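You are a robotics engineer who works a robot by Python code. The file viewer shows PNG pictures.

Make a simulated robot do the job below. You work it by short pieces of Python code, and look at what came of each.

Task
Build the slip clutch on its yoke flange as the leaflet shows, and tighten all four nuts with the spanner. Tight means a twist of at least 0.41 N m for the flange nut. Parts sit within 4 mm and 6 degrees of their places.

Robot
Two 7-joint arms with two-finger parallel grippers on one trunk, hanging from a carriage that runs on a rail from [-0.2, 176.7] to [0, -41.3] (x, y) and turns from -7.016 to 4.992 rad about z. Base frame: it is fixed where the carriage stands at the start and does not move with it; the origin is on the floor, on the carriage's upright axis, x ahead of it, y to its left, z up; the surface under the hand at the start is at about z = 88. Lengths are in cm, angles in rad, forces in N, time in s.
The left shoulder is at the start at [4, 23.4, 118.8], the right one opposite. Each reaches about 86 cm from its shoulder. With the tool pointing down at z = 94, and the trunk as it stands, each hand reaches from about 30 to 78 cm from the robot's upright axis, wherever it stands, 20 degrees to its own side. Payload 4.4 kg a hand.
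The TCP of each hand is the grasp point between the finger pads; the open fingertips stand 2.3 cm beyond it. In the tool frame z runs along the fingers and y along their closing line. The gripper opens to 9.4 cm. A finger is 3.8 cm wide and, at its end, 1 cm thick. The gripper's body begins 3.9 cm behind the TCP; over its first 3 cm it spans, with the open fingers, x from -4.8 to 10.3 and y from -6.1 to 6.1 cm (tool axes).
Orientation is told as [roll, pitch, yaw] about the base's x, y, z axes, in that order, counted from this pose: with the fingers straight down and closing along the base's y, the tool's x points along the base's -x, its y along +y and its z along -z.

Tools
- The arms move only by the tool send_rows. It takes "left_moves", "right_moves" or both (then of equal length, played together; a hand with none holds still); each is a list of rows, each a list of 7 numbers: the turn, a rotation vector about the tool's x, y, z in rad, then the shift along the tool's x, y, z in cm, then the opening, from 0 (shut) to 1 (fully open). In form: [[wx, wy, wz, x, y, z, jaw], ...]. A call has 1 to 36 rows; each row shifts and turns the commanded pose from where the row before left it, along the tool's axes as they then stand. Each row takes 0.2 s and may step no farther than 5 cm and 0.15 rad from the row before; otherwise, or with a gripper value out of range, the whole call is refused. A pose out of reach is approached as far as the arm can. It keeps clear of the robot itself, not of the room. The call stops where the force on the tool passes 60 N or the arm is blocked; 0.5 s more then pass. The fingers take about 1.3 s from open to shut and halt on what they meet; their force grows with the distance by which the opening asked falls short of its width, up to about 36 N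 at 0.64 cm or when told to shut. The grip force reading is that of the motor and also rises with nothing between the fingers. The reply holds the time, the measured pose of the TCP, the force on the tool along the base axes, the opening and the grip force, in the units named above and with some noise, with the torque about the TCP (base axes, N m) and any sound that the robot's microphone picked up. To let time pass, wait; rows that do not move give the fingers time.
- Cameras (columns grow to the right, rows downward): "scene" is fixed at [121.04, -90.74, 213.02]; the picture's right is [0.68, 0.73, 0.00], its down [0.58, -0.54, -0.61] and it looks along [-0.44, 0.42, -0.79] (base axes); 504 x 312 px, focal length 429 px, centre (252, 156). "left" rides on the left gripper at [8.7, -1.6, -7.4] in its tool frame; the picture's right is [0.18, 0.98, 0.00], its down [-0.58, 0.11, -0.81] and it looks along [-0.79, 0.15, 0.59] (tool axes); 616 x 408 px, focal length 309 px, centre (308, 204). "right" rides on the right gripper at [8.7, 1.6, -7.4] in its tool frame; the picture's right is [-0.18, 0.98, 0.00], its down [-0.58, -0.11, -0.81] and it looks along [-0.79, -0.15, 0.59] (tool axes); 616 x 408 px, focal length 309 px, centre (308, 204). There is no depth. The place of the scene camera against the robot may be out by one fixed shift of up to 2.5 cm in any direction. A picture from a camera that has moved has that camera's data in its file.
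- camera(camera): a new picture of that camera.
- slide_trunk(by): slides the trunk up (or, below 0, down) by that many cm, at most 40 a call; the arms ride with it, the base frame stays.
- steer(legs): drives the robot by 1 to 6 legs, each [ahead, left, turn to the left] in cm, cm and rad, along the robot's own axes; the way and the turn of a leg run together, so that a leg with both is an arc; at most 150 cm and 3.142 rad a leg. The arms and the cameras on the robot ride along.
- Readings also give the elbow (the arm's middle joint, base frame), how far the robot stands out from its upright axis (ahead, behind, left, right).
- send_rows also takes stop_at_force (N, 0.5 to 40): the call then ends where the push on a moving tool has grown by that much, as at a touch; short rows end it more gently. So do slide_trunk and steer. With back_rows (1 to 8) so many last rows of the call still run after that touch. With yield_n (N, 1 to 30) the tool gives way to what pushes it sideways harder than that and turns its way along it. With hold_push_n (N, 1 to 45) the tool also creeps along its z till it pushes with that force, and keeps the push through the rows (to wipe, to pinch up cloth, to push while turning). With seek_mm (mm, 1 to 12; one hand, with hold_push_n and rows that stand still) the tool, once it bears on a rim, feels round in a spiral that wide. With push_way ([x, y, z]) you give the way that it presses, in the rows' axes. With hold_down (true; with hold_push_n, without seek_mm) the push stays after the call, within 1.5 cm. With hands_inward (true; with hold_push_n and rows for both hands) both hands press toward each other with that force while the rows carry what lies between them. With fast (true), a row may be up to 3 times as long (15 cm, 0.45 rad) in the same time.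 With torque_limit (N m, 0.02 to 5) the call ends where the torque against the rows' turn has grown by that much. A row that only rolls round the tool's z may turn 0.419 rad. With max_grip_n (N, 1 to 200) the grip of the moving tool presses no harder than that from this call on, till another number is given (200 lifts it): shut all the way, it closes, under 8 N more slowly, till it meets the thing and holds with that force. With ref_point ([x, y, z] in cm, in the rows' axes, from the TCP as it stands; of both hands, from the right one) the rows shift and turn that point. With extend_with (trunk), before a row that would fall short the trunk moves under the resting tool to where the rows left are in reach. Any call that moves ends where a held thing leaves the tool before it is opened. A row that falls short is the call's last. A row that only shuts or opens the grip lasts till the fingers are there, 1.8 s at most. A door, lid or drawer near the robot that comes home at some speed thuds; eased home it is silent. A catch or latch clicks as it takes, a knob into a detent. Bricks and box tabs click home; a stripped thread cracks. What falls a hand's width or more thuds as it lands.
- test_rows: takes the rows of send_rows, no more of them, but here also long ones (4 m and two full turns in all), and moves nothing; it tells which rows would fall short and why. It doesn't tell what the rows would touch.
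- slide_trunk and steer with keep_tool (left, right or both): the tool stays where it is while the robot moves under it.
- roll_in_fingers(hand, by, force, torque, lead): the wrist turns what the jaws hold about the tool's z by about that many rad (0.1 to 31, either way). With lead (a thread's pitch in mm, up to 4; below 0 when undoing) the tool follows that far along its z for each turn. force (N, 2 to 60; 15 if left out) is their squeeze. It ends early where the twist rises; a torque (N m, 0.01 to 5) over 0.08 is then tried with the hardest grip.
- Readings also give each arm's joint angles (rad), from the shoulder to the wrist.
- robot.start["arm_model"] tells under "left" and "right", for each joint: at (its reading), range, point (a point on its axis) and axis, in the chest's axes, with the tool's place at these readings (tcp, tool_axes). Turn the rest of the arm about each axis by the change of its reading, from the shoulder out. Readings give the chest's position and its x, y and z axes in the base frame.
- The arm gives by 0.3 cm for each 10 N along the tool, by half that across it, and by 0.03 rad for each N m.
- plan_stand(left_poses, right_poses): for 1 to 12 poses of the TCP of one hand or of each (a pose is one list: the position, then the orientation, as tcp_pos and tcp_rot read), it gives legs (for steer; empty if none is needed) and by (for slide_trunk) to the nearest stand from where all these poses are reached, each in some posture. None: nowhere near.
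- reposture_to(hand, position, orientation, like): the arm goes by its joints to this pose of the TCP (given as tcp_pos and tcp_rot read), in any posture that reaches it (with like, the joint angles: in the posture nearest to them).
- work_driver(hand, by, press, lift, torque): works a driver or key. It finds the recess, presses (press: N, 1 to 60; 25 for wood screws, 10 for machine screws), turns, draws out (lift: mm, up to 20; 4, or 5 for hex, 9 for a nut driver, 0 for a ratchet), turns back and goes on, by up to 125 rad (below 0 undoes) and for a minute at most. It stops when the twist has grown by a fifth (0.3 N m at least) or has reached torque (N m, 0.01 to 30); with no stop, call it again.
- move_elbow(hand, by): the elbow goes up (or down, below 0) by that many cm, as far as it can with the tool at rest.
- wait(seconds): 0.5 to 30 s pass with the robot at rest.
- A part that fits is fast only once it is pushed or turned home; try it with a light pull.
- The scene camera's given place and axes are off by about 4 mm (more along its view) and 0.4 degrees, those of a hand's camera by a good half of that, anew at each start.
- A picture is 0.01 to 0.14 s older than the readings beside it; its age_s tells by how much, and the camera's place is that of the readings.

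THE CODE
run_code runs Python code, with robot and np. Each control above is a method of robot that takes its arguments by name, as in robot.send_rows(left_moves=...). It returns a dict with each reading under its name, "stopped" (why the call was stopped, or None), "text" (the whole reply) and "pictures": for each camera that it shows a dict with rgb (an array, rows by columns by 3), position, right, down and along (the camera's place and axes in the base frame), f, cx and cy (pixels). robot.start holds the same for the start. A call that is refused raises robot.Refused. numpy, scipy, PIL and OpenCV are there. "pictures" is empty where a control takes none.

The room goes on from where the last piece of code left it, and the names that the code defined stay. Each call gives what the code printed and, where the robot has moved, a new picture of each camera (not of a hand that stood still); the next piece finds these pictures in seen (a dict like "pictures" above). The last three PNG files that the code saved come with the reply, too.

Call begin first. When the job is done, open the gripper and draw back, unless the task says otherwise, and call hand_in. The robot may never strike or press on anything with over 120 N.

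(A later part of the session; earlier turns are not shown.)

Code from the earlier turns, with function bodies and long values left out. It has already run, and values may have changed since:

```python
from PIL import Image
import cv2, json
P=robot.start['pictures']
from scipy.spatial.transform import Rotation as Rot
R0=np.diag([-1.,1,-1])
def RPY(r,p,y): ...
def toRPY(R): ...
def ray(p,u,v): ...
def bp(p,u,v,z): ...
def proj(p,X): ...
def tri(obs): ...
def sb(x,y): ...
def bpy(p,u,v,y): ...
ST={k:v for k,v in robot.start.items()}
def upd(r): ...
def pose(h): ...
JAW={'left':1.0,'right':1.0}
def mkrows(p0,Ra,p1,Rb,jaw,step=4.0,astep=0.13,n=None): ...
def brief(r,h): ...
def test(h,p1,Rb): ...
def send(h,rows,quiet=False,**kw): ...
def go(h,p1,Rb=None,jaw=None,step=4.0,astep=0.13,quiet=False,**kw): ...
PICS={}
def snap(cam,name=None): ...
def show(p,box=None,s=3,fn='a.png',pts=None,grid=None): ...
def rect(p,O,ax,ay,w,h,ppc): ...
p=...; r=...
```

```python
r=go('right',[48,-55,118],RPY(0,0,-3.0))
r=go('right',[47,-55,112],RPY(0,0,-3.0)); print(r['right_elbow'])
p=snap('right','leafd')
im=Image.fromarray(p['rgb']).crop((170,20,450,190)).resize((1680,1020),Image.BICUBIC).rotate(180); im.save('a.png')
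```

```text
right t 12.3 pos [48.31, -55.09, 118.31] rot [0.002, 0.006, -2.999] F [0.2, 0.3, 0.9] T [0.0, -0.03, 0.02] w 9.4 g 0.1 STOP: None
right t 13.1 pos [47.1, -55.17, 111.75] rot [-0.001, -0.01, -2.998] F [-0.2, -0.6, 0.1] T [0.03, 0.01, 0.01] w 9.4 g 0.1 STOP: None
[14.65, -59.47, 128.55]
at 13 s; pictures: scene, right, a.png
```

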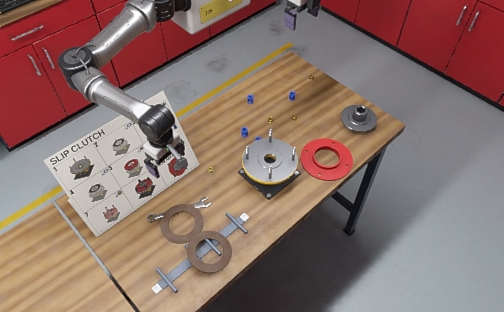

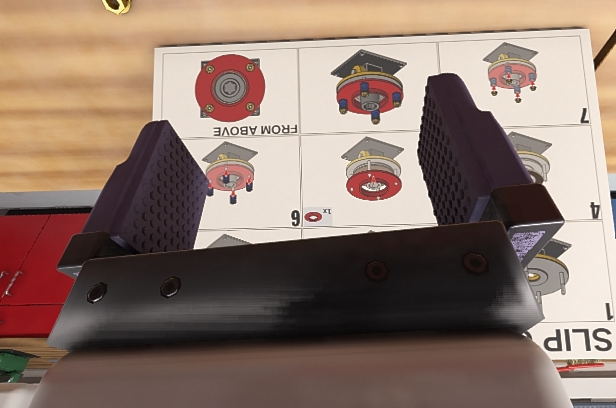

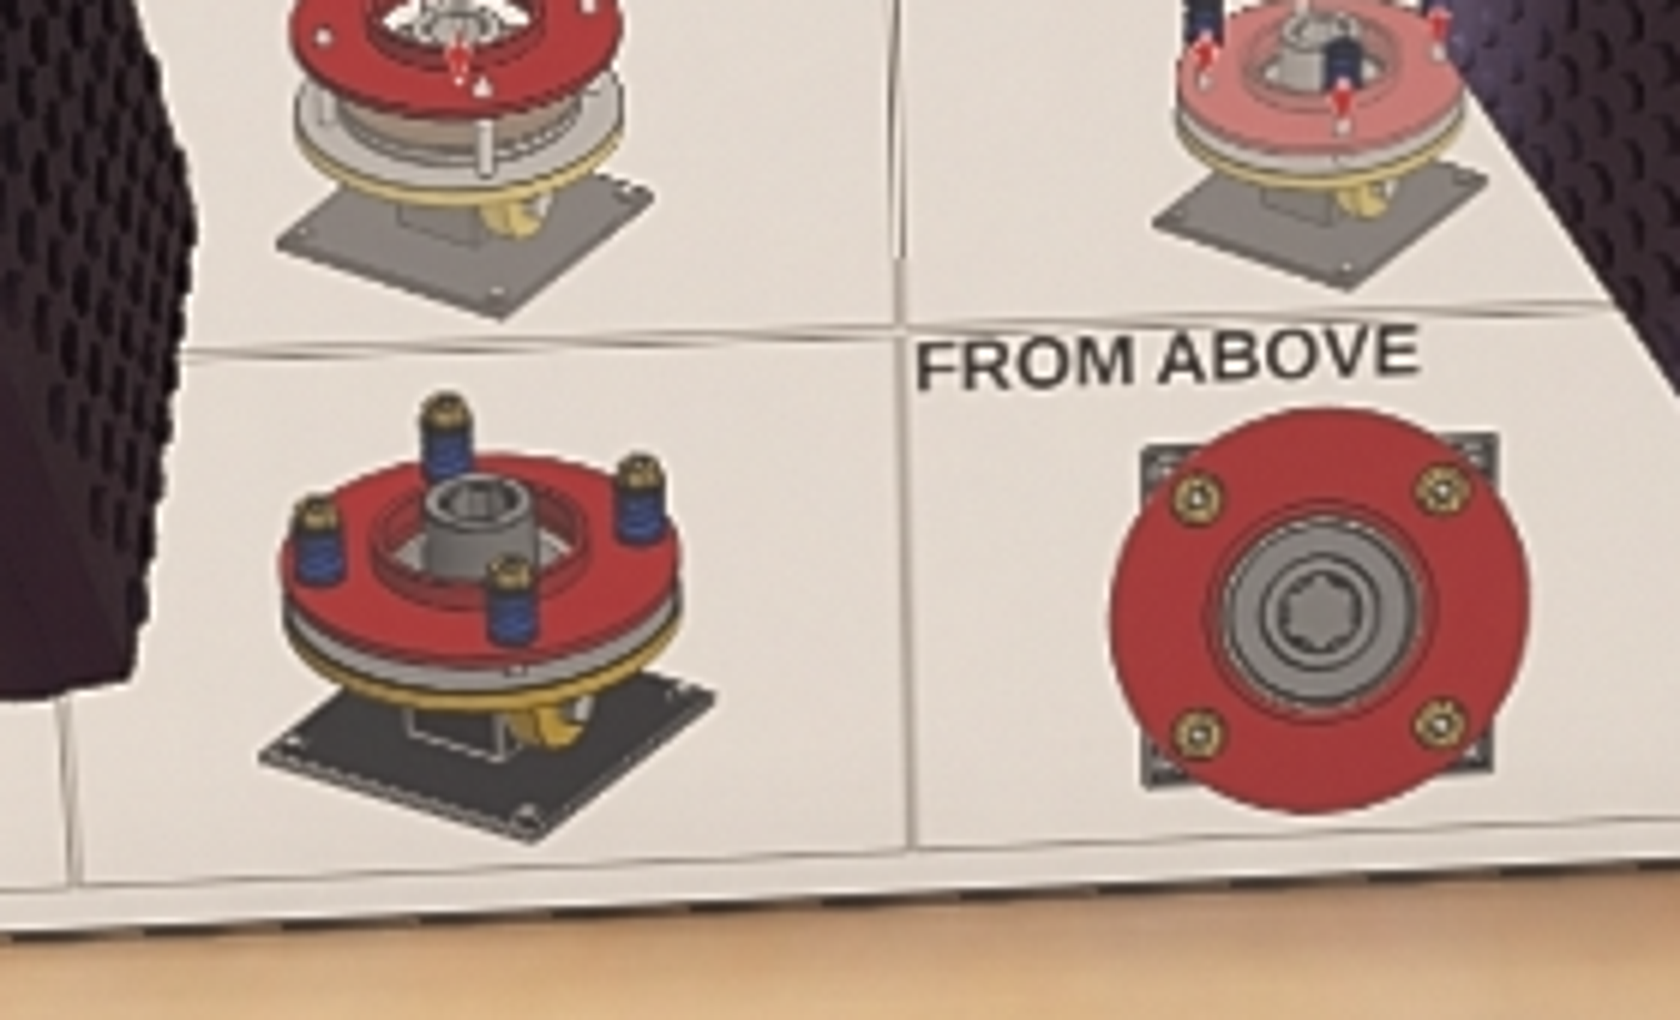

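```python
r=go('right',[52,-50,118],RPY(0,0,-3.0))
for i in range(5):
    r=upd(robot.wait(seconds=0.5)); brief(r,'right')
for i in range(3):
    r=send('right',[[0,0,0,0,0,0,1.0]]*2)
r=robot.camera(camera='right'); print(r.keys()); print(r['text'])
for i in range(4):
    p=snap('right'); print(p['position'],p['along'],p['right'])
AM=robot.start['arm_model']
def fk(h,q):
    m=AM[h]; T=np.eye(4); pts=[]
    for i in range(7):
        a=np.array(m['axis'][i]);a/=np.linalg.norm(a);c=np.array(m['point'][i])
        pts.append(T[:3,:3]@c+T[:3,3])
        R=Rot.from_rotvec(a*(q[i]-m['at'][i])).as_matrix()
        M=np.eye(4);M[:3,:3]=R;M[:3,3]=c-R@c;T=T@M
    return T[:3,:3]@m['tcp']+T[:3,3],T[:3,:3]@np.array(m['tool_axes']).T,np.array(pts)
t,R,pts=fk('right',ST['right_joint angles']); print(t+ST['chest position'],toRPY(R),pts+ST['chest position'],ST['right_elbow'])
```

```text
right t 14.1 pos [51.78, -49.94, 118.27] rot [0.001, 0.004, -3.0] F [-0.4, 0.4, 0.0] T [0.02, 0.01, -0.01] w 9.4 g 0.1 STOP: None
right t 14.6 pos [51.77, -49.93, 118.26] rot [0.001, 0.006, -3.0] F [1.1, -0.5, 0.3] T [0.01, -0.01, 0.0] w 9.4 g 0.1 STOP: None
right t 15.1 pos [51.77, -49.93, 118.26] rot [0.001, 0.006, -3.0] F [0.3, 0.8, -0.6] T [0.03, -0.01, 0.0] w 9.4 g 0.0 STOP: None
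right t 15.6 pos [51.77, -49.94, 118.25] rot [0.001, 0.006, -3.0] F [0.4, 0.1, -0.6] T [0.0, 0.02, -0.03] w 9.4 g 0.0 STOP: None
right t 16.1 pos [51.77, -49.94, 118.25] rot [0.001, 0.006, -3.0] F [0.6, 0.8, -0.8] T [-0.04, 0.01, 0.04] w 9.4 g 0.0 STOP: None
right t 16.6 pos [51.77, -49.93, 118.25] rot [0.001, 0.006, -3.0] F [0.5, -0.4, 0.1] T [-0.02, 0.0, 0.02] w 9.4 g 0.1 STOP: None
right t 17.1 pos [51.77, -49.93, 118.25] rot [0.001, 0.006, -3.0] F [0.9, 0.0, -0.5] T [0.0, 0.02, 0.0] w 9.4 g 0.1 STOP: None
right t 17.6 pos [51.77, -49.93, 118.25] rot [0.001, 0.006, -3.0] F [0.1, -0.3, 1.0] T [-0.01, 0.04, -0.02] w 9.4 g 0.1 STOP: None
right t 18.1 pos [51.77, -49.93, 118.25] rot [0.001, 0.006, -3.0] F [-0.2, -0.5, 0.2] T [0.01, 0.01, 0.01] w 9.4 g 0.0 STOP: None
dict_keys(['stopped', 'text', 'taken', 'pictures'])
taken
[ 60.41 -50.45 125.54] [-0.803  0.034 -0.595] [-0.044 -0.999  0.003]
[ 60.41 -50.45 125.54] [-0.803  0.034 -0.595] [-0.044 -0.999  0.003]
[ 60.41 -50.45 125.54] [-0.803  0.034 -0.595] [-0.044 -0.999  0.003]
[ 60.41 -50.45 125.54] [-0.803  0.034 -0.595] [-0.044 -0.999  0.003]
[ 51.725 -49.875 118.056] [ 0.001  0.005 -2.999] [[  3.99  -16.14  128.84 ]
 [  3.99  -23.43  128.84 ]
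 [  8.012 -33.927 128.64 ]
 [ 20.287 -57.3   128.703]
 [ 31.011 -56.928 130.428]
 [ 51.644 -49.865 134.256]
 [ 51.671 -49.866 128.756]] [20.18, -57.11, 128.39]
at 18 s; pictures: scene, right
```

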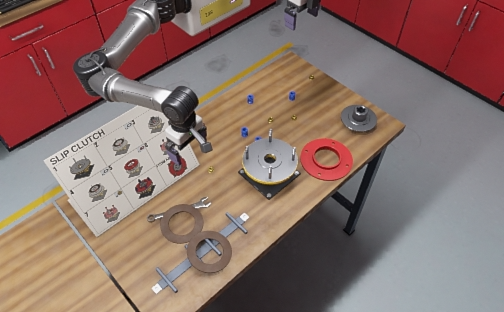

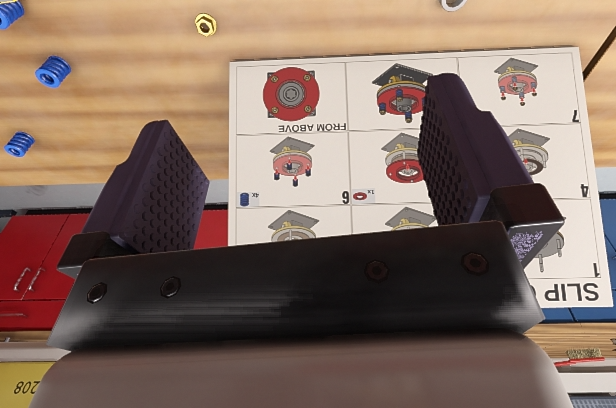

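```python
def fine(h,p1,Rb=None,jaw=None,tol=0.04,it=3,quiet=False,**kw):
    if Rb is None: Rb=pose(h)[1]
    r=go(h,p1,Rb,jaw,quiet=True,**kw)
    for i in range(it):
        if r['stopped']: break
        p,R=pose(h)
        if np.linalg.norm(p-p1)<tol and Rot.from_matrix(R.T@Rb).magnitude()<0.003: break
        if np.linalg.norm(p-p1)>1.5: print('FAR OFF'); break
        r=go(h,p1,Rb,jaw,quiet=True,**kw)
    if not quiet: brief(r,h)
    return r
def ok(h,p1,Rb):
    p0,Ra=pose(h); r=robot.test_rows(**{h+'_moves':mkrows(p0,Ra,p1,Rb,JAW[h])[:36]})
    g='every row is in reach' in r['text']
    if not g: print(r['text'])
    return g
def csnap(h,name):
    p=dict(snap(h)); p['tcp'],p['R']=pose(h); p['hand']=h; p['q']=ST[h+'_joint angles']; PICS[name]=p; return p
FC=np.array([60.2,-25.3,96.])
def sheet(names,fn='a.png',box=(0,0,616,250),s=1.5,cols=2):
    ims=[Image.fromarray(PICS[n]['rgb']).crop(box) for n in names]
    w,h=int(ims[0].size[0]*s),int(ims[0].size[1]*s)
    o=Image.new('RGB',(w*cols,h*((len(ims)+cols-1)//cols)))
    for i,m in enumerate(ims): o.paste(m.resize((w,h),Image.BICUBIC),(w*(i%cols),h*(i//cols)))
    o.save(fn)
names=[]
for i,yaw in enumerate([-3.0,-2.2,-1.5,-0.75,0.0]):
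    d=np.array([np.cos(yaw),np.sin(yaw),0])
    t=FC-7.5*d+[0,0,16]
    if ok('right',t,RPY(0,0,yaw)):
        r=go('right',t,RPY(0,0,yaw)); upd(robot.wait(seconds=0.5)); print(ST['right_joint angles'])
        csnap('right','f%d'%i); names.append('f%d'%i)
sheet(names)
```

```text
right t 20.2 pos [67.53, -24.29, 111.89] rot [0.003, 0.0, -3.002] F [0.8, 0.1, 0.7] T [0.02, -0.02, 0.02] w 9.4 g 0.0 STOP: None
[1.473, 0.497, -1.405, 1.059, -1.707, 1.63, 0.408]
right t 22.4 pos [64.82, -19.01, 111.97] rot [0.0, 0.002, -2.198] F [0.4, -0.3, -0.4] T [0.03, 0.02, 0.0] w 9.4 g 0.0 STOP: None
[1.475, 0.489, -1.426, 1.222, -1.682, 1.634, -0.216]
right t 24.6 pos [59.56, -18.01, 112.04] rot [0.001, -0.001, -1.502] F [-0.3, 0.6, -0.7] T [0.01, 0.03, 0.04] w 9.4 g 0.1 STOP: None
[1.466, 0.583, -1.438, 1.489, -1.662, 1.639, -0.742]
right t 26.7 pos [54.82, -20.07, 112.06] rot [-0.004, 0.004, -0.747] F [0.4, 0.0, -1.1] T [-0.02, 0.02, -0.02] w 9.4 g 0.0 STOP: None
[1.459, 0.707, -1.443, 1.696, -1.642, 1.639, -1.41]
right t 28.7 pos [52.74, -25.37, 111.93] rot [0.004, -0.009, -0.002] F [-0.3, 0.4, 0.2] T [0.0, -0.01, 0.01] w 9.4 g 0.0 STOP: None
[1.45, 0.852, -1.44, 1.794, -1.642, 1.62, -2.203]
at 29 s; pictures: scene, right, a.png
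```

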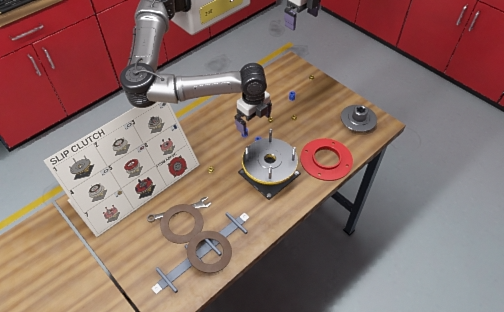

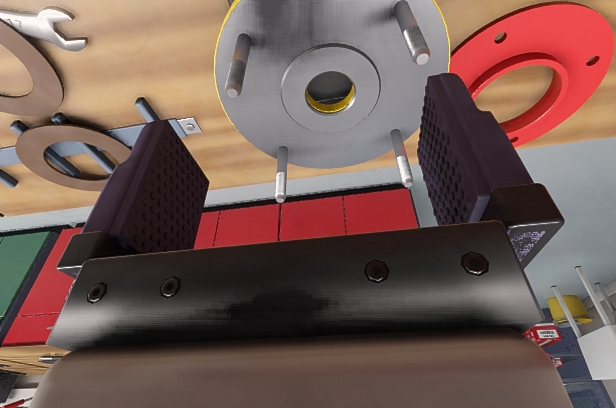

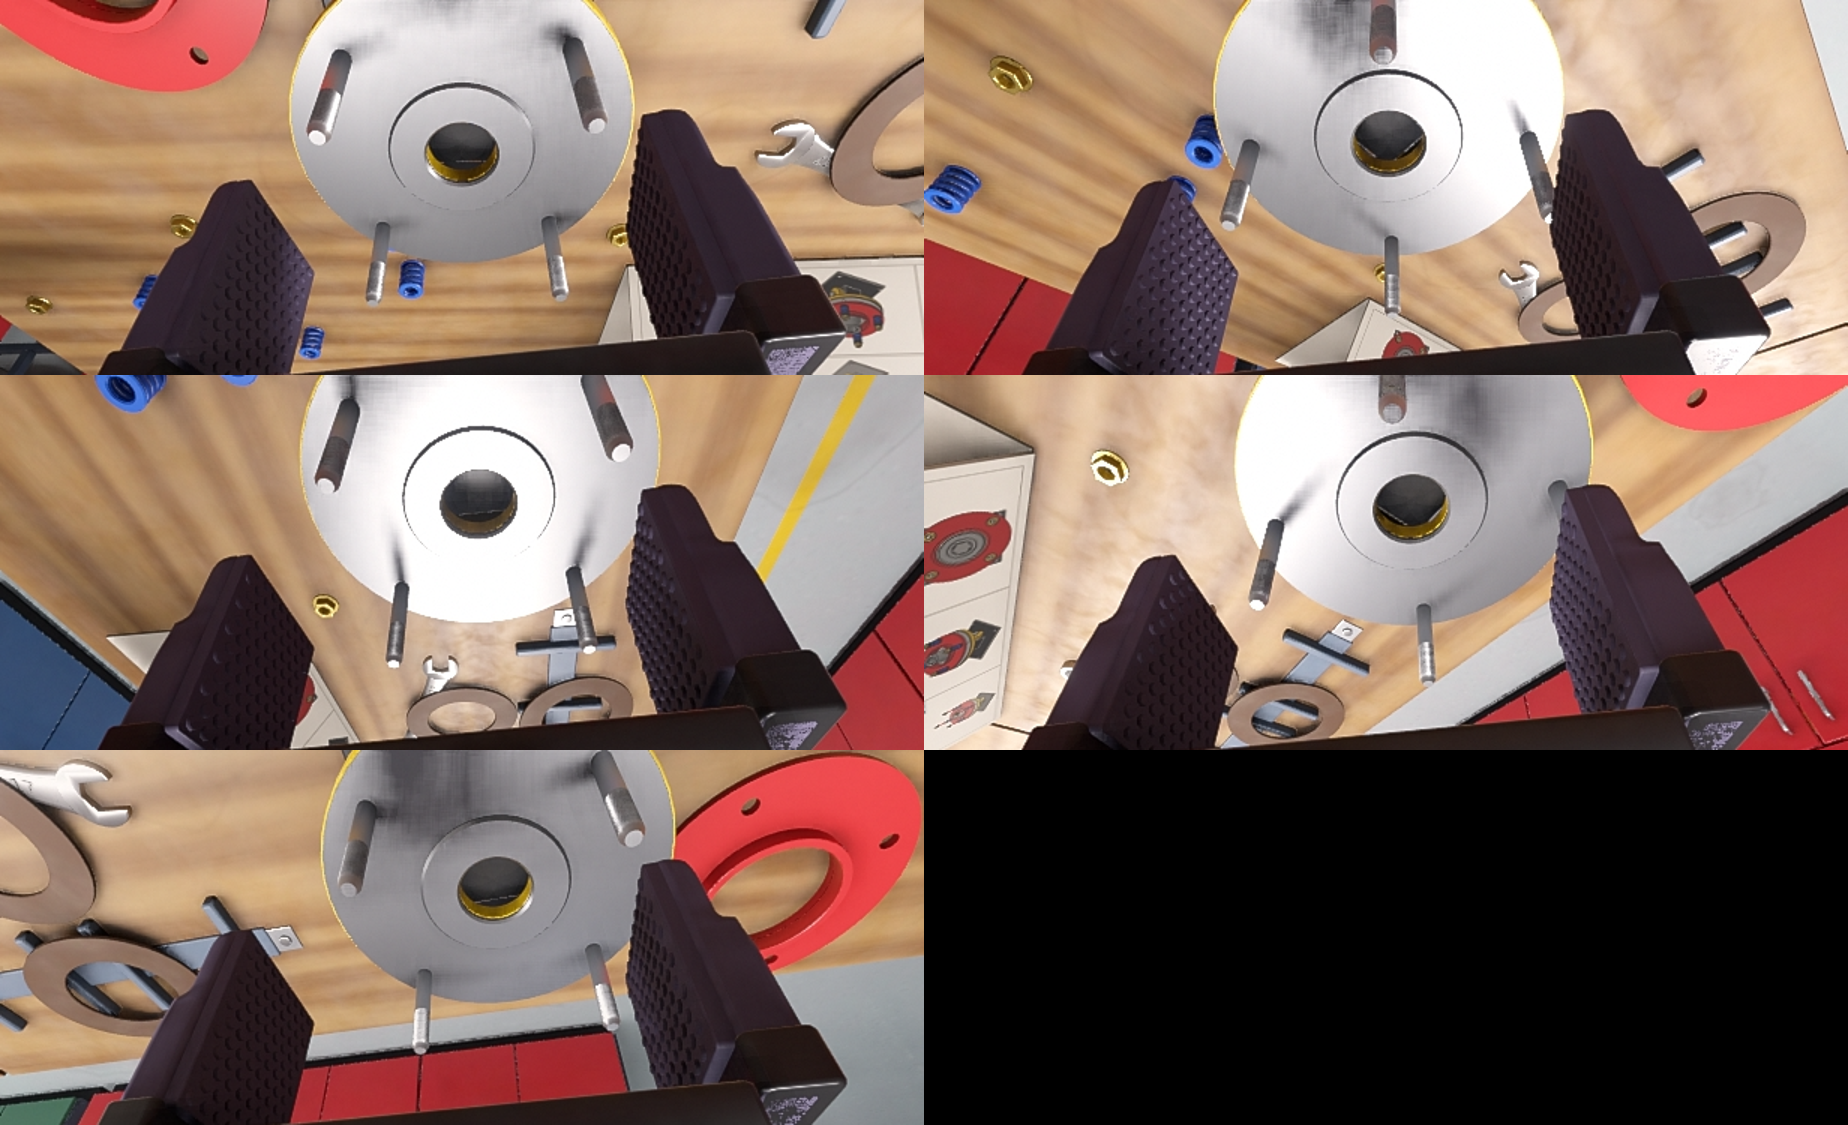

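```python
CAMN={'right':(np.array([8.7,1.6,-7.4]),),'left':(np.array([8.7,-1.6,-7.4]),)}
def lookpose(h,X,dist,yaw,tilt,ang=0.62):
    # tool pose so that X lies 'ang' from tool z (towards -x) at dist from the camera
    R=Rot.from_euler('z',yaw).as_matrix()@Rot.from_euler('y',tilt).as_matrix()@R0
    v=np.array([-np.sin(ang),-0.12*np.sign(CAMN[h][0][1])*np.sin(ang),np.cos(ang)])
    cam=np.array(X)-R@v*dist
    return cam-R@CAMN[h][0],R
names=[]
for i,(dist,yaw,tilt) in enumerate([(30,0,0.35),(26,-0.6,-0.3),(36,-1.2,0.1),(25,-1.6,0.4),(27,-2.4,-0.15),(32,-3.1,0.25),(24,-3.8,0.2)]):
    t,R=lookpose('right',FC+[0,0,2],dist,yaw,tilt); print(t)
    if t[2]>105 and ok('right',t,R):
        r=go('right',t,R); upd(robot.wait(seconds=0.5))
        csnap('right','g%d'%i); names.append('g%d'%i)
sheet(names)
```

```text
[ 57.833 -24.808 116.979]
right t 30.4 pos [57.82, -24.95, 116.87] rot [-0.006, 0.355, 0.003] F [-0.1, 1.2, -0.4] T [0.0, -0.02, 0.02] w 9.4 g 0.0 STOP: None
[ 51.912 -19.372 109.253]
right t 32.8 pos [52.02, -19.31, 109.31] rot [0.007, -0.303, -0.605] F [0.7, -0.5, -0.3] T [0.0, 0.03, -0.03] w 9.4 g 0.1 STOP: None
[ 57.436 -15.678 121.01 ]
right t 34.9 pos [57.32, -15.93, 121.03] rot [-0.002, 0.104, -1.197] F [-1.1, -0.3, 0.4] T [-0.02, 0.01, -0.03] w 9.4 g 0.0 STOP: None
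[ 60.353 -24.98  112.194]
right t 36.6 pos [60.76, -24.82, 112.2] rot [0.002, 0.399, -1.598] F [0.3, 0.1, -0.6] T [0.01, 0.01, -0.01] w 9.4 g 0.1 STOP: None
[ 67.092 -19.37  111.367]
right t 39.1 pos [66.86, -19.56, 111.48] rot [-0.008, -0.147, -2.402] F [0.4, -0.8, -0.6] T [-0.02, -0.01, -0.02] w 9.4 g 0.0 STOP: None
[ 65.195 -25.724 118.512]
right t 41.5 pos [65.35, -25.71, 118.67] rot [-0.002, 0.253, -3.1] F [-0.5, 0.2, -0.5] T [0.01, 0.0, 0.0] w 9.4 g 0.1 STOP: None
[ 62.314 -27.028 110.933]
right t 43.6 pos [62.37, -27.11, 110.65] rot [0.004, 0.2, 2.479] F [0.4, -0.2, -0.3] T [0.02, 0.0, -0.01] w 9.4 g 0.0 STOP: None
at 44 s; pictures: scene, right, a.png
```

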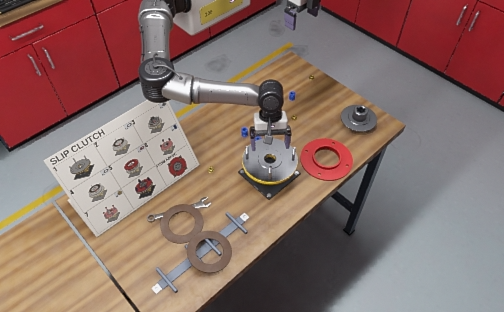

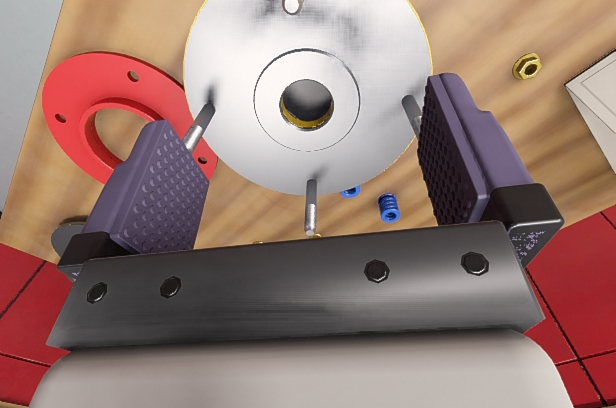

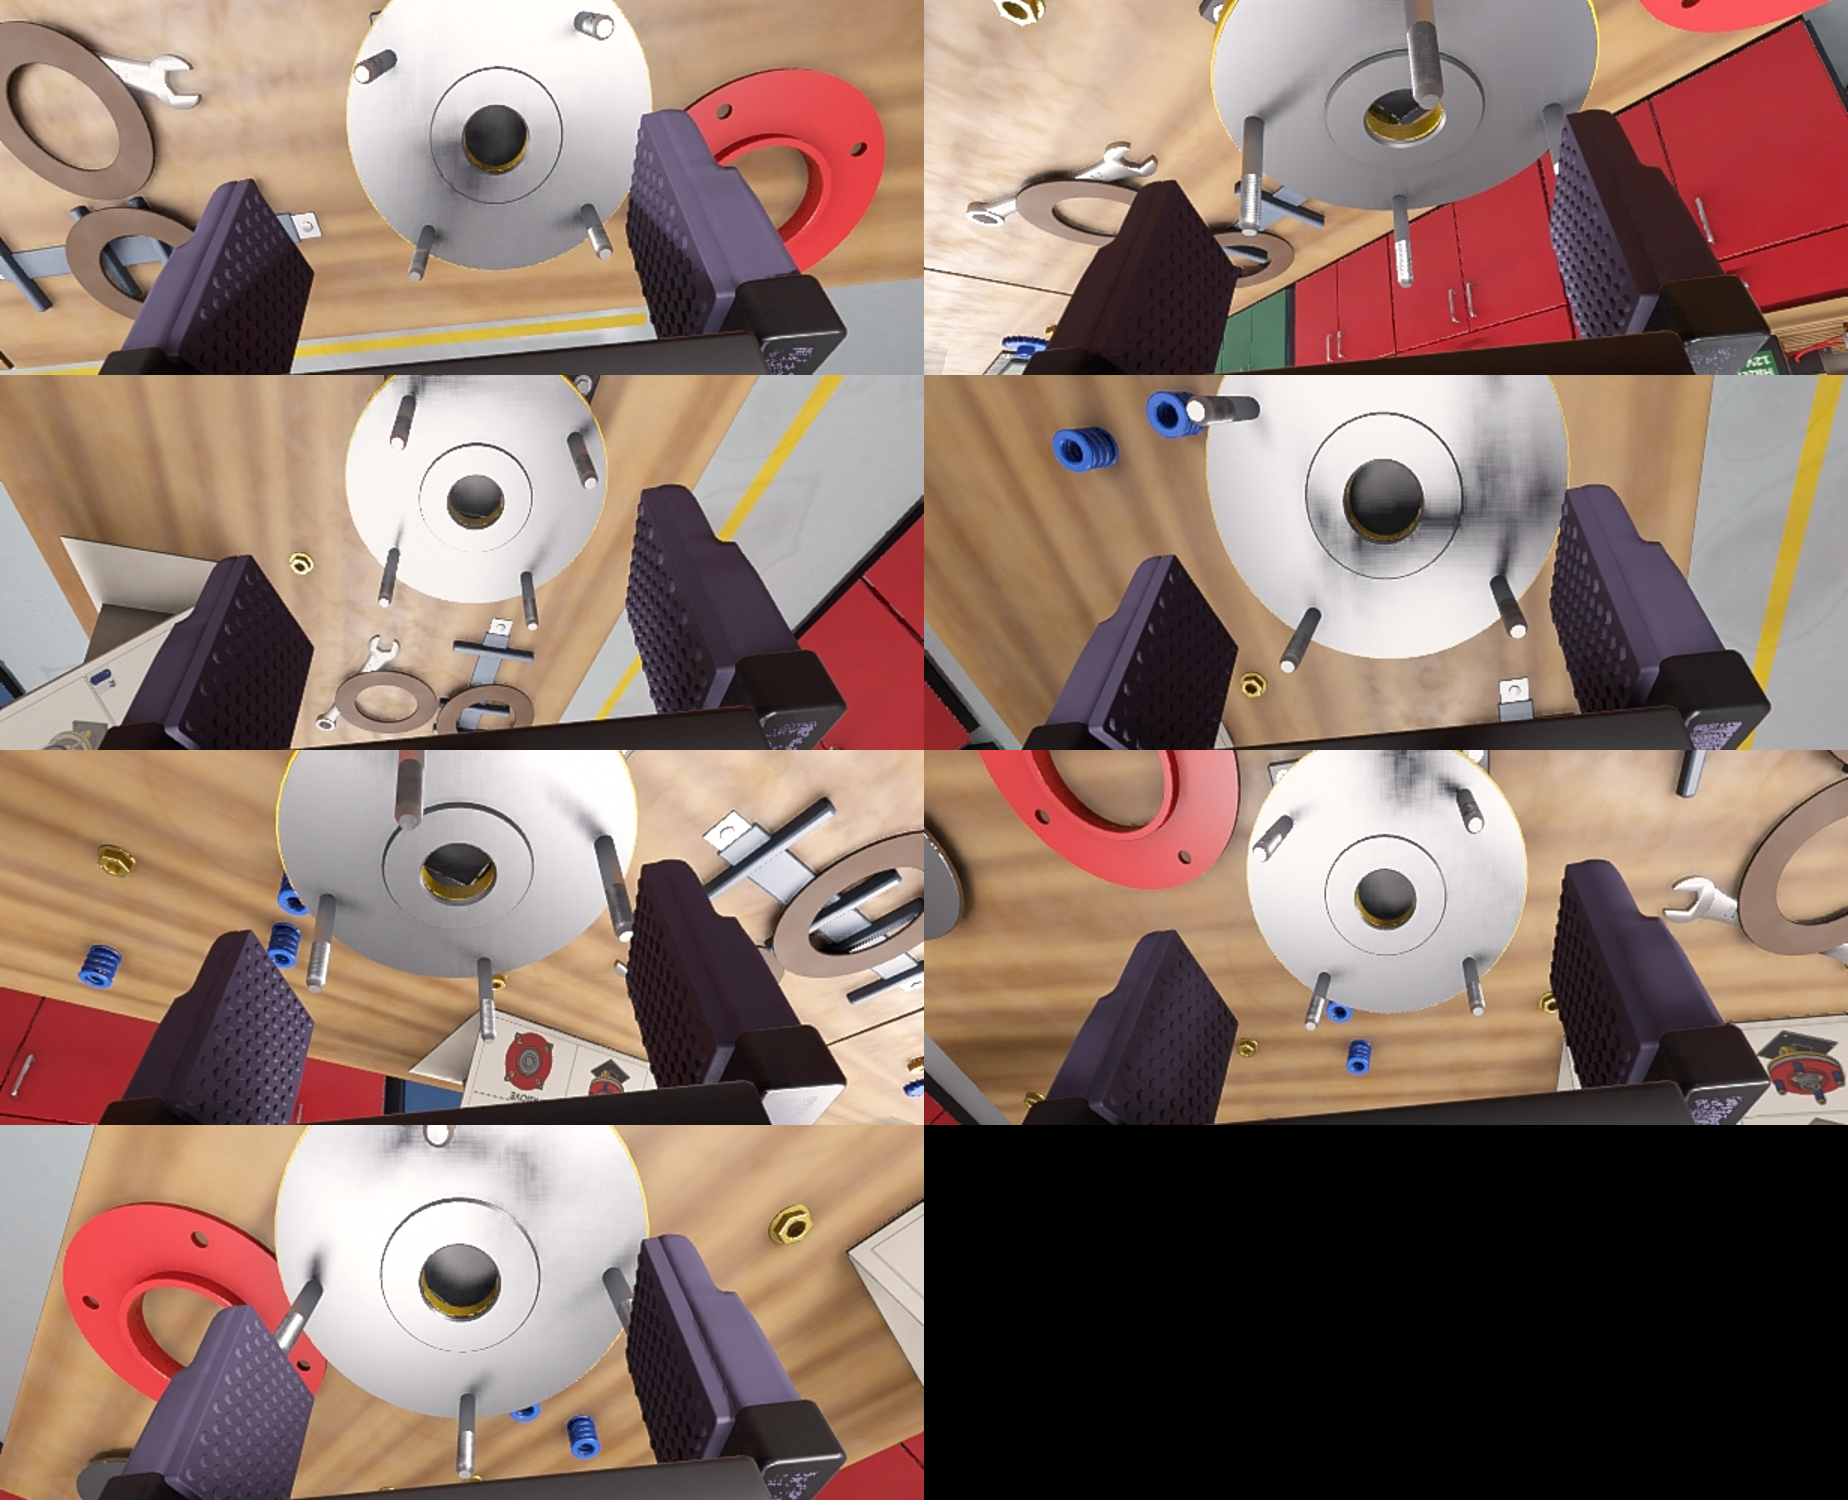

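```python
c=lambda x,y:((x+.5)/1.5-.5,(y+.5)/1.5-.5)
o={0:[('f4',612,275),('f0',316,135),('f2',621,77),('g0',604,252)],1:[('f4',632,88),('f0',373,299),('f2',326,110),('g0',601,27)],2:[('f4',349,138),('f0',560,296),('f2',393,289),('g0',363,74)],3:[('f4',420,298),('f0',597,126),('f2',590,274),('g0',415,275)]}
STUD=np.zeros((4,3))
for k in o:
    X,e=tri([(PICS[n],*c(x,y)) for n,x,y in o[k]]);STUD[k]=X;print(X,np.array(e).ravel())
VN=['f%d'%i for i in range(5)]+['g%d'%i for i in range(7)]
def crops(items,fn,hw=10,s=7,cols=12):
    n=len(items);W=(2*hw+1)*s
    o=np.zeros((W*((n+cols-1)//cols),W*cols,3),np.uint8)
    for i,(p,u,v) in enumerate(items):
        M=np.array([[1/s,0,u-(W-1)/2/s],[0,1/s,v-(W-1)/2/s]])
        a=cv2.warpAffine(p['rgb'],M,(W,W),flags=cv2.INTER_CUBIC|cv2.WARP_INVERSE_MAP)
        cv2.circle(a,(W//2,W//2),2,(0,255,0),-1); a[0]=0;a[:,0]=0
        o[(i//cols)*W:(i//cols+1)*W,(i%cols)*W:(i%cols+1)*W]=a
    Image.fromarray(o).save(fn)
crops([(PICS[n],*proj(PICS[n],STUD[k])) for k in range(4) for n in VN],'a.png')
```

```text
[ 65.412 -18.86  102.328] [ 3.172 -1.336  8.101  0.48   3.23   1.122  2.922  0.397]
[ 54.146 -18.899 102.296] [ 4.481 -4.144  4.708  0.824  4.308  1.036  4.472  0.71 ]
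[ 54.079 -30.103 102.484] [ 3.457 -2.77   4.025  1.492  1.902  0.734  2.553 -1.318]
[ 65.325 -30.168 102.371] [ 2.108 -1.332  5.706  0.812  0.681  0.876  1.885 -0.696]
at 44 s; pictures: a.png
```

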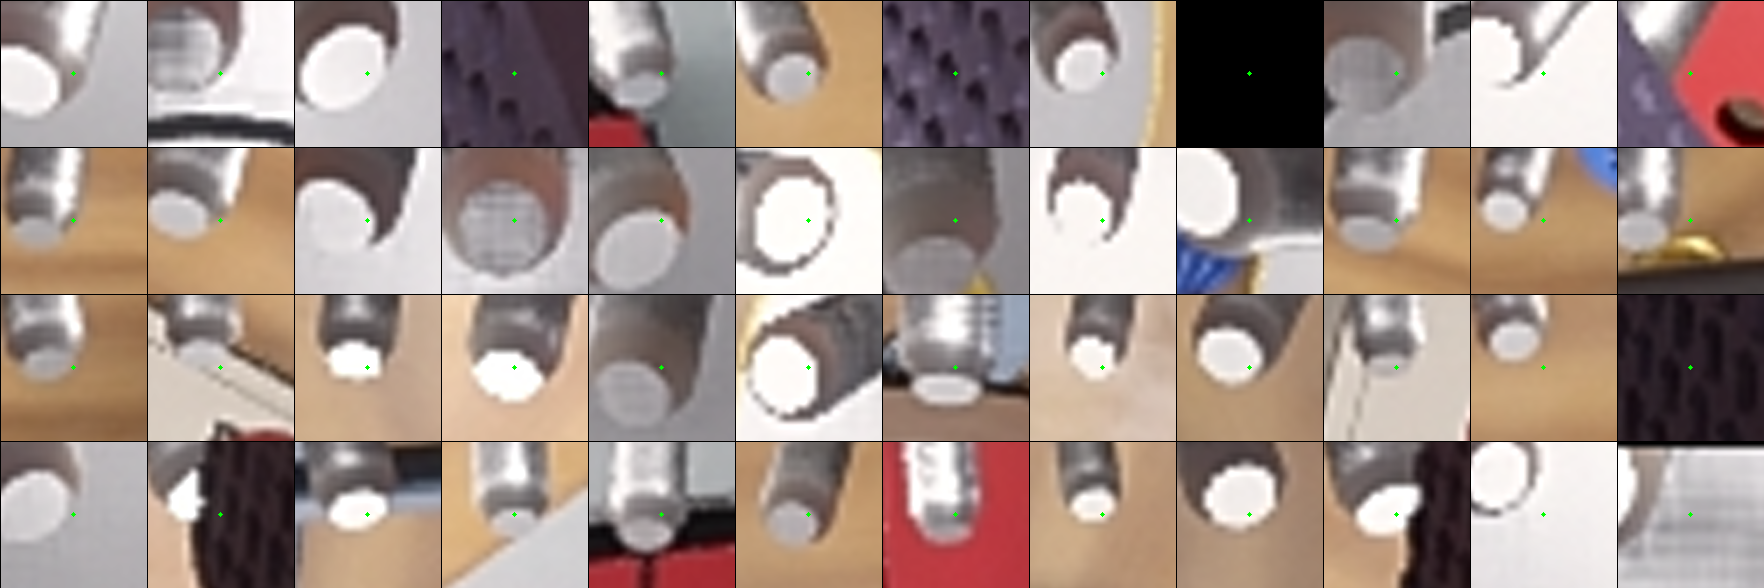

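```python
from scipy.optimize import least_squares
picks={0:dict(f0=(27,80),f1=(183,50),f2=(342,67),f4=(641,89),g0=(791,78),g2=(1081,66),g4=(1362,73)),
1:dict(f0=(37,232),f1=(178,216),f2=(334,217),f3=(501,224),f4=(635,250),g0=(791,219),g1=(933,268),g2=(1083,212),g3=(1201,193),g4=(1366,232),g5=(1505,212),g6=(1642,231)),
2:dict(f0=(47,365),f1=(199,353),f2=(354,360),f3=(508,376),f4=(633,394),g0=(783,375),g1=(945,387),g2=(1092,359),g3=(1230,356),g4=(1386,364),g5=(1513,340)),
3:dict(f0=(33,506),f2=(358,509),f3=(516,521),f4=(646,533),g0=(792,524),g1=(945,530),g2=(1092,505),g3=(1239,495),g4=(1390,510),g5=(1500,474))}
OBS=[]
for k in picks:
    for n,(x,y) in picks[k].items():
        u,v=proj(PICS[n],STUD[k]); OBS.append((n,k,u+(x-VN.index(n)*147-73)/7,v+(y-k*147-73)/7))
def corr(p,x):
    Rc=np.stack([p['right'],p['down'],p['along']],1)
    U,_,Vt=np.linalg.svd(Rc);Rc=U@Vt
    q=dict(p); q['position']=np.array(p['position'])+Rc@x[:3]
    R=Rc@Rot.from_rotvec(x[3:6]).as_matrix(); q['right'],q['down'],q['along']=R.T
    if len(x)>6: q['f']=p['f']*(1+x[6])
    return q
for nx in (6,7):
    def res(x):
        X=x[nx:].reshape(4,3)
        return np.concatenate([proj(corr(PICS[n],x[:nx]),X[k])-[u,v] for n,k,u,v in OBS])
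    s=least_squares(res,np.r_[np.zeros(nx),STUD.ravel()])
    print(s.x[:nx].round(4),s.x[nx:].reshape(4,3),np.std(s.fun))
    e=s.fun.reshape(-1,2)
    for n in VN: print(n,np.mean([e[i] for i,o in enumerate(OBS) if o[0]==n],0),end='; ')
    print()
```

```text
[ 0.262  0.128 -0.188 -0.006  0.002  0.002] [[ 65.531 -18.802 102.764]
 [ 54.294 -18.8   102.841]
 [ 54.302 -30.044 102.878]
 [ 65.563 -30.061 102.858]] 0.716624817837596
f0 [-0.302 -1.181]; f1 [0.442 1.193]; f2 [0.465 0.645]; f3 [-0.897  0.587]; f4 [ 0.344 -0.407]; g0 [-0.369 -0.107]; g1 [ 0.702 -0.641]; g2 [0.348 0.351]; g3 [ 0.209 -0.485]; g4 [-1.158 -0.281]; g5 [0.322 0.843]; g6 [ 0.717 -0.65 ]; 
[ 0.263  0.13  -0.2   -0.006  0.002  0.002  0.002] [[ 65.529 -18.807 102.761]
 [ 54.298 -18.804 102.837]
 [ 54.306 -30.04  102.874]
 [ 65.558 -30.059 102.855]] 0.7164581590461031
f0 [-0.302 -1.178]; f1 [0.443 1.203]; f2 [0.47  0.647]; f3 [-0.897  0.6  ]; f4 [ 0.347 -0.405]; g0 [-0.369 -0.112]; g1 [ 0.694 -0.643]; g2 [0.35  0.333]; g3 [ 0.206 -0.487]; g4 [-1.16  -0.287]; g5 [0.32 0.84]; g6 [ 0.718 -0.626];
at 44 s; pictures: none, as the robot has not moved
```

```python
nx=6
s=least_squares(lambda x:np.concatenate([proj(corr(PICS[n],x[:6]),x[6:].reshape(4,3)[k])-[u,v] for n,k,u,v in OBS]),np.r_[np.zeros(6),STUD.ravel()])
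XC={'right':s.x[:6].copy(),'left':np.zeros(6)}; STUD=s.x[6:].reshape(4,3).copy(); FC=STUD.mean(0)
def cal(n,h='right'):
    p=PICS[n] if isinstance(n,str) else n
    return corr(p,XC[p.get('hand',h)])
def refine_view(p,pairs):
    # small rotation-only fix from known points
    s=least_squares(lambda x:np.concatenate([proj(corr(p,x),X)-uv for X,uv in pairs]+[x[:3]/0.1*0.3,x[3:]/0.003*0.3]),np.zeros(6))
    return corr(p,s.x)
VW={n:refine_view(cal(n),[(STUD[k],np.array([u,v])) for m,k,u,v in OBS if m==n]) for n in VN}
from scipy.ndimage import map_coordinates, gaussian_filter
def circ(c,r,n=90,tilt=(0,0),th=None):
    if th is None: th=np.linspace(0,2*np.pi,n,endpoint=False)
    R=Rot.from_rotvec([tilt[0],tilt[1],0]).as_matrix()
    return np.array(c)+r*np.stack([np.cos(th),np.sin(th),0*th],1)@R.T
def topview(p,c,z,half,ppc):
    # picture: right = -y... use x up, y left (as the robot sees it from above)
    return rect(p,np.array([c[0]+half,c[1]+half,z]),np.array([0,-1.,0]),np.array([-1.,0,0]),2*half,2*half,ppc)
def over(p,sets,box=None,s=3,fn='a.png'):
    show(p,box,s,fn,np.concatenate([np.atleast_2d(proj(p,X)) for X in sets]))
for n,fn in (('g1','a.png'),('f4','b.png'),('g3','c.png')):
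    over(VW[n],[circ([*FC[:2],97.0],9.5),circ([*FC[:2],97.3],3.8),circ([*FC[:2],97.3],2.0)]+[circ([*S_[:2],97.0],0.4,12) for S_ in STUD],(170,0,480,210),5,fn)
```

```text
at 44 s; pictures: a.png, b.png, c.png
```

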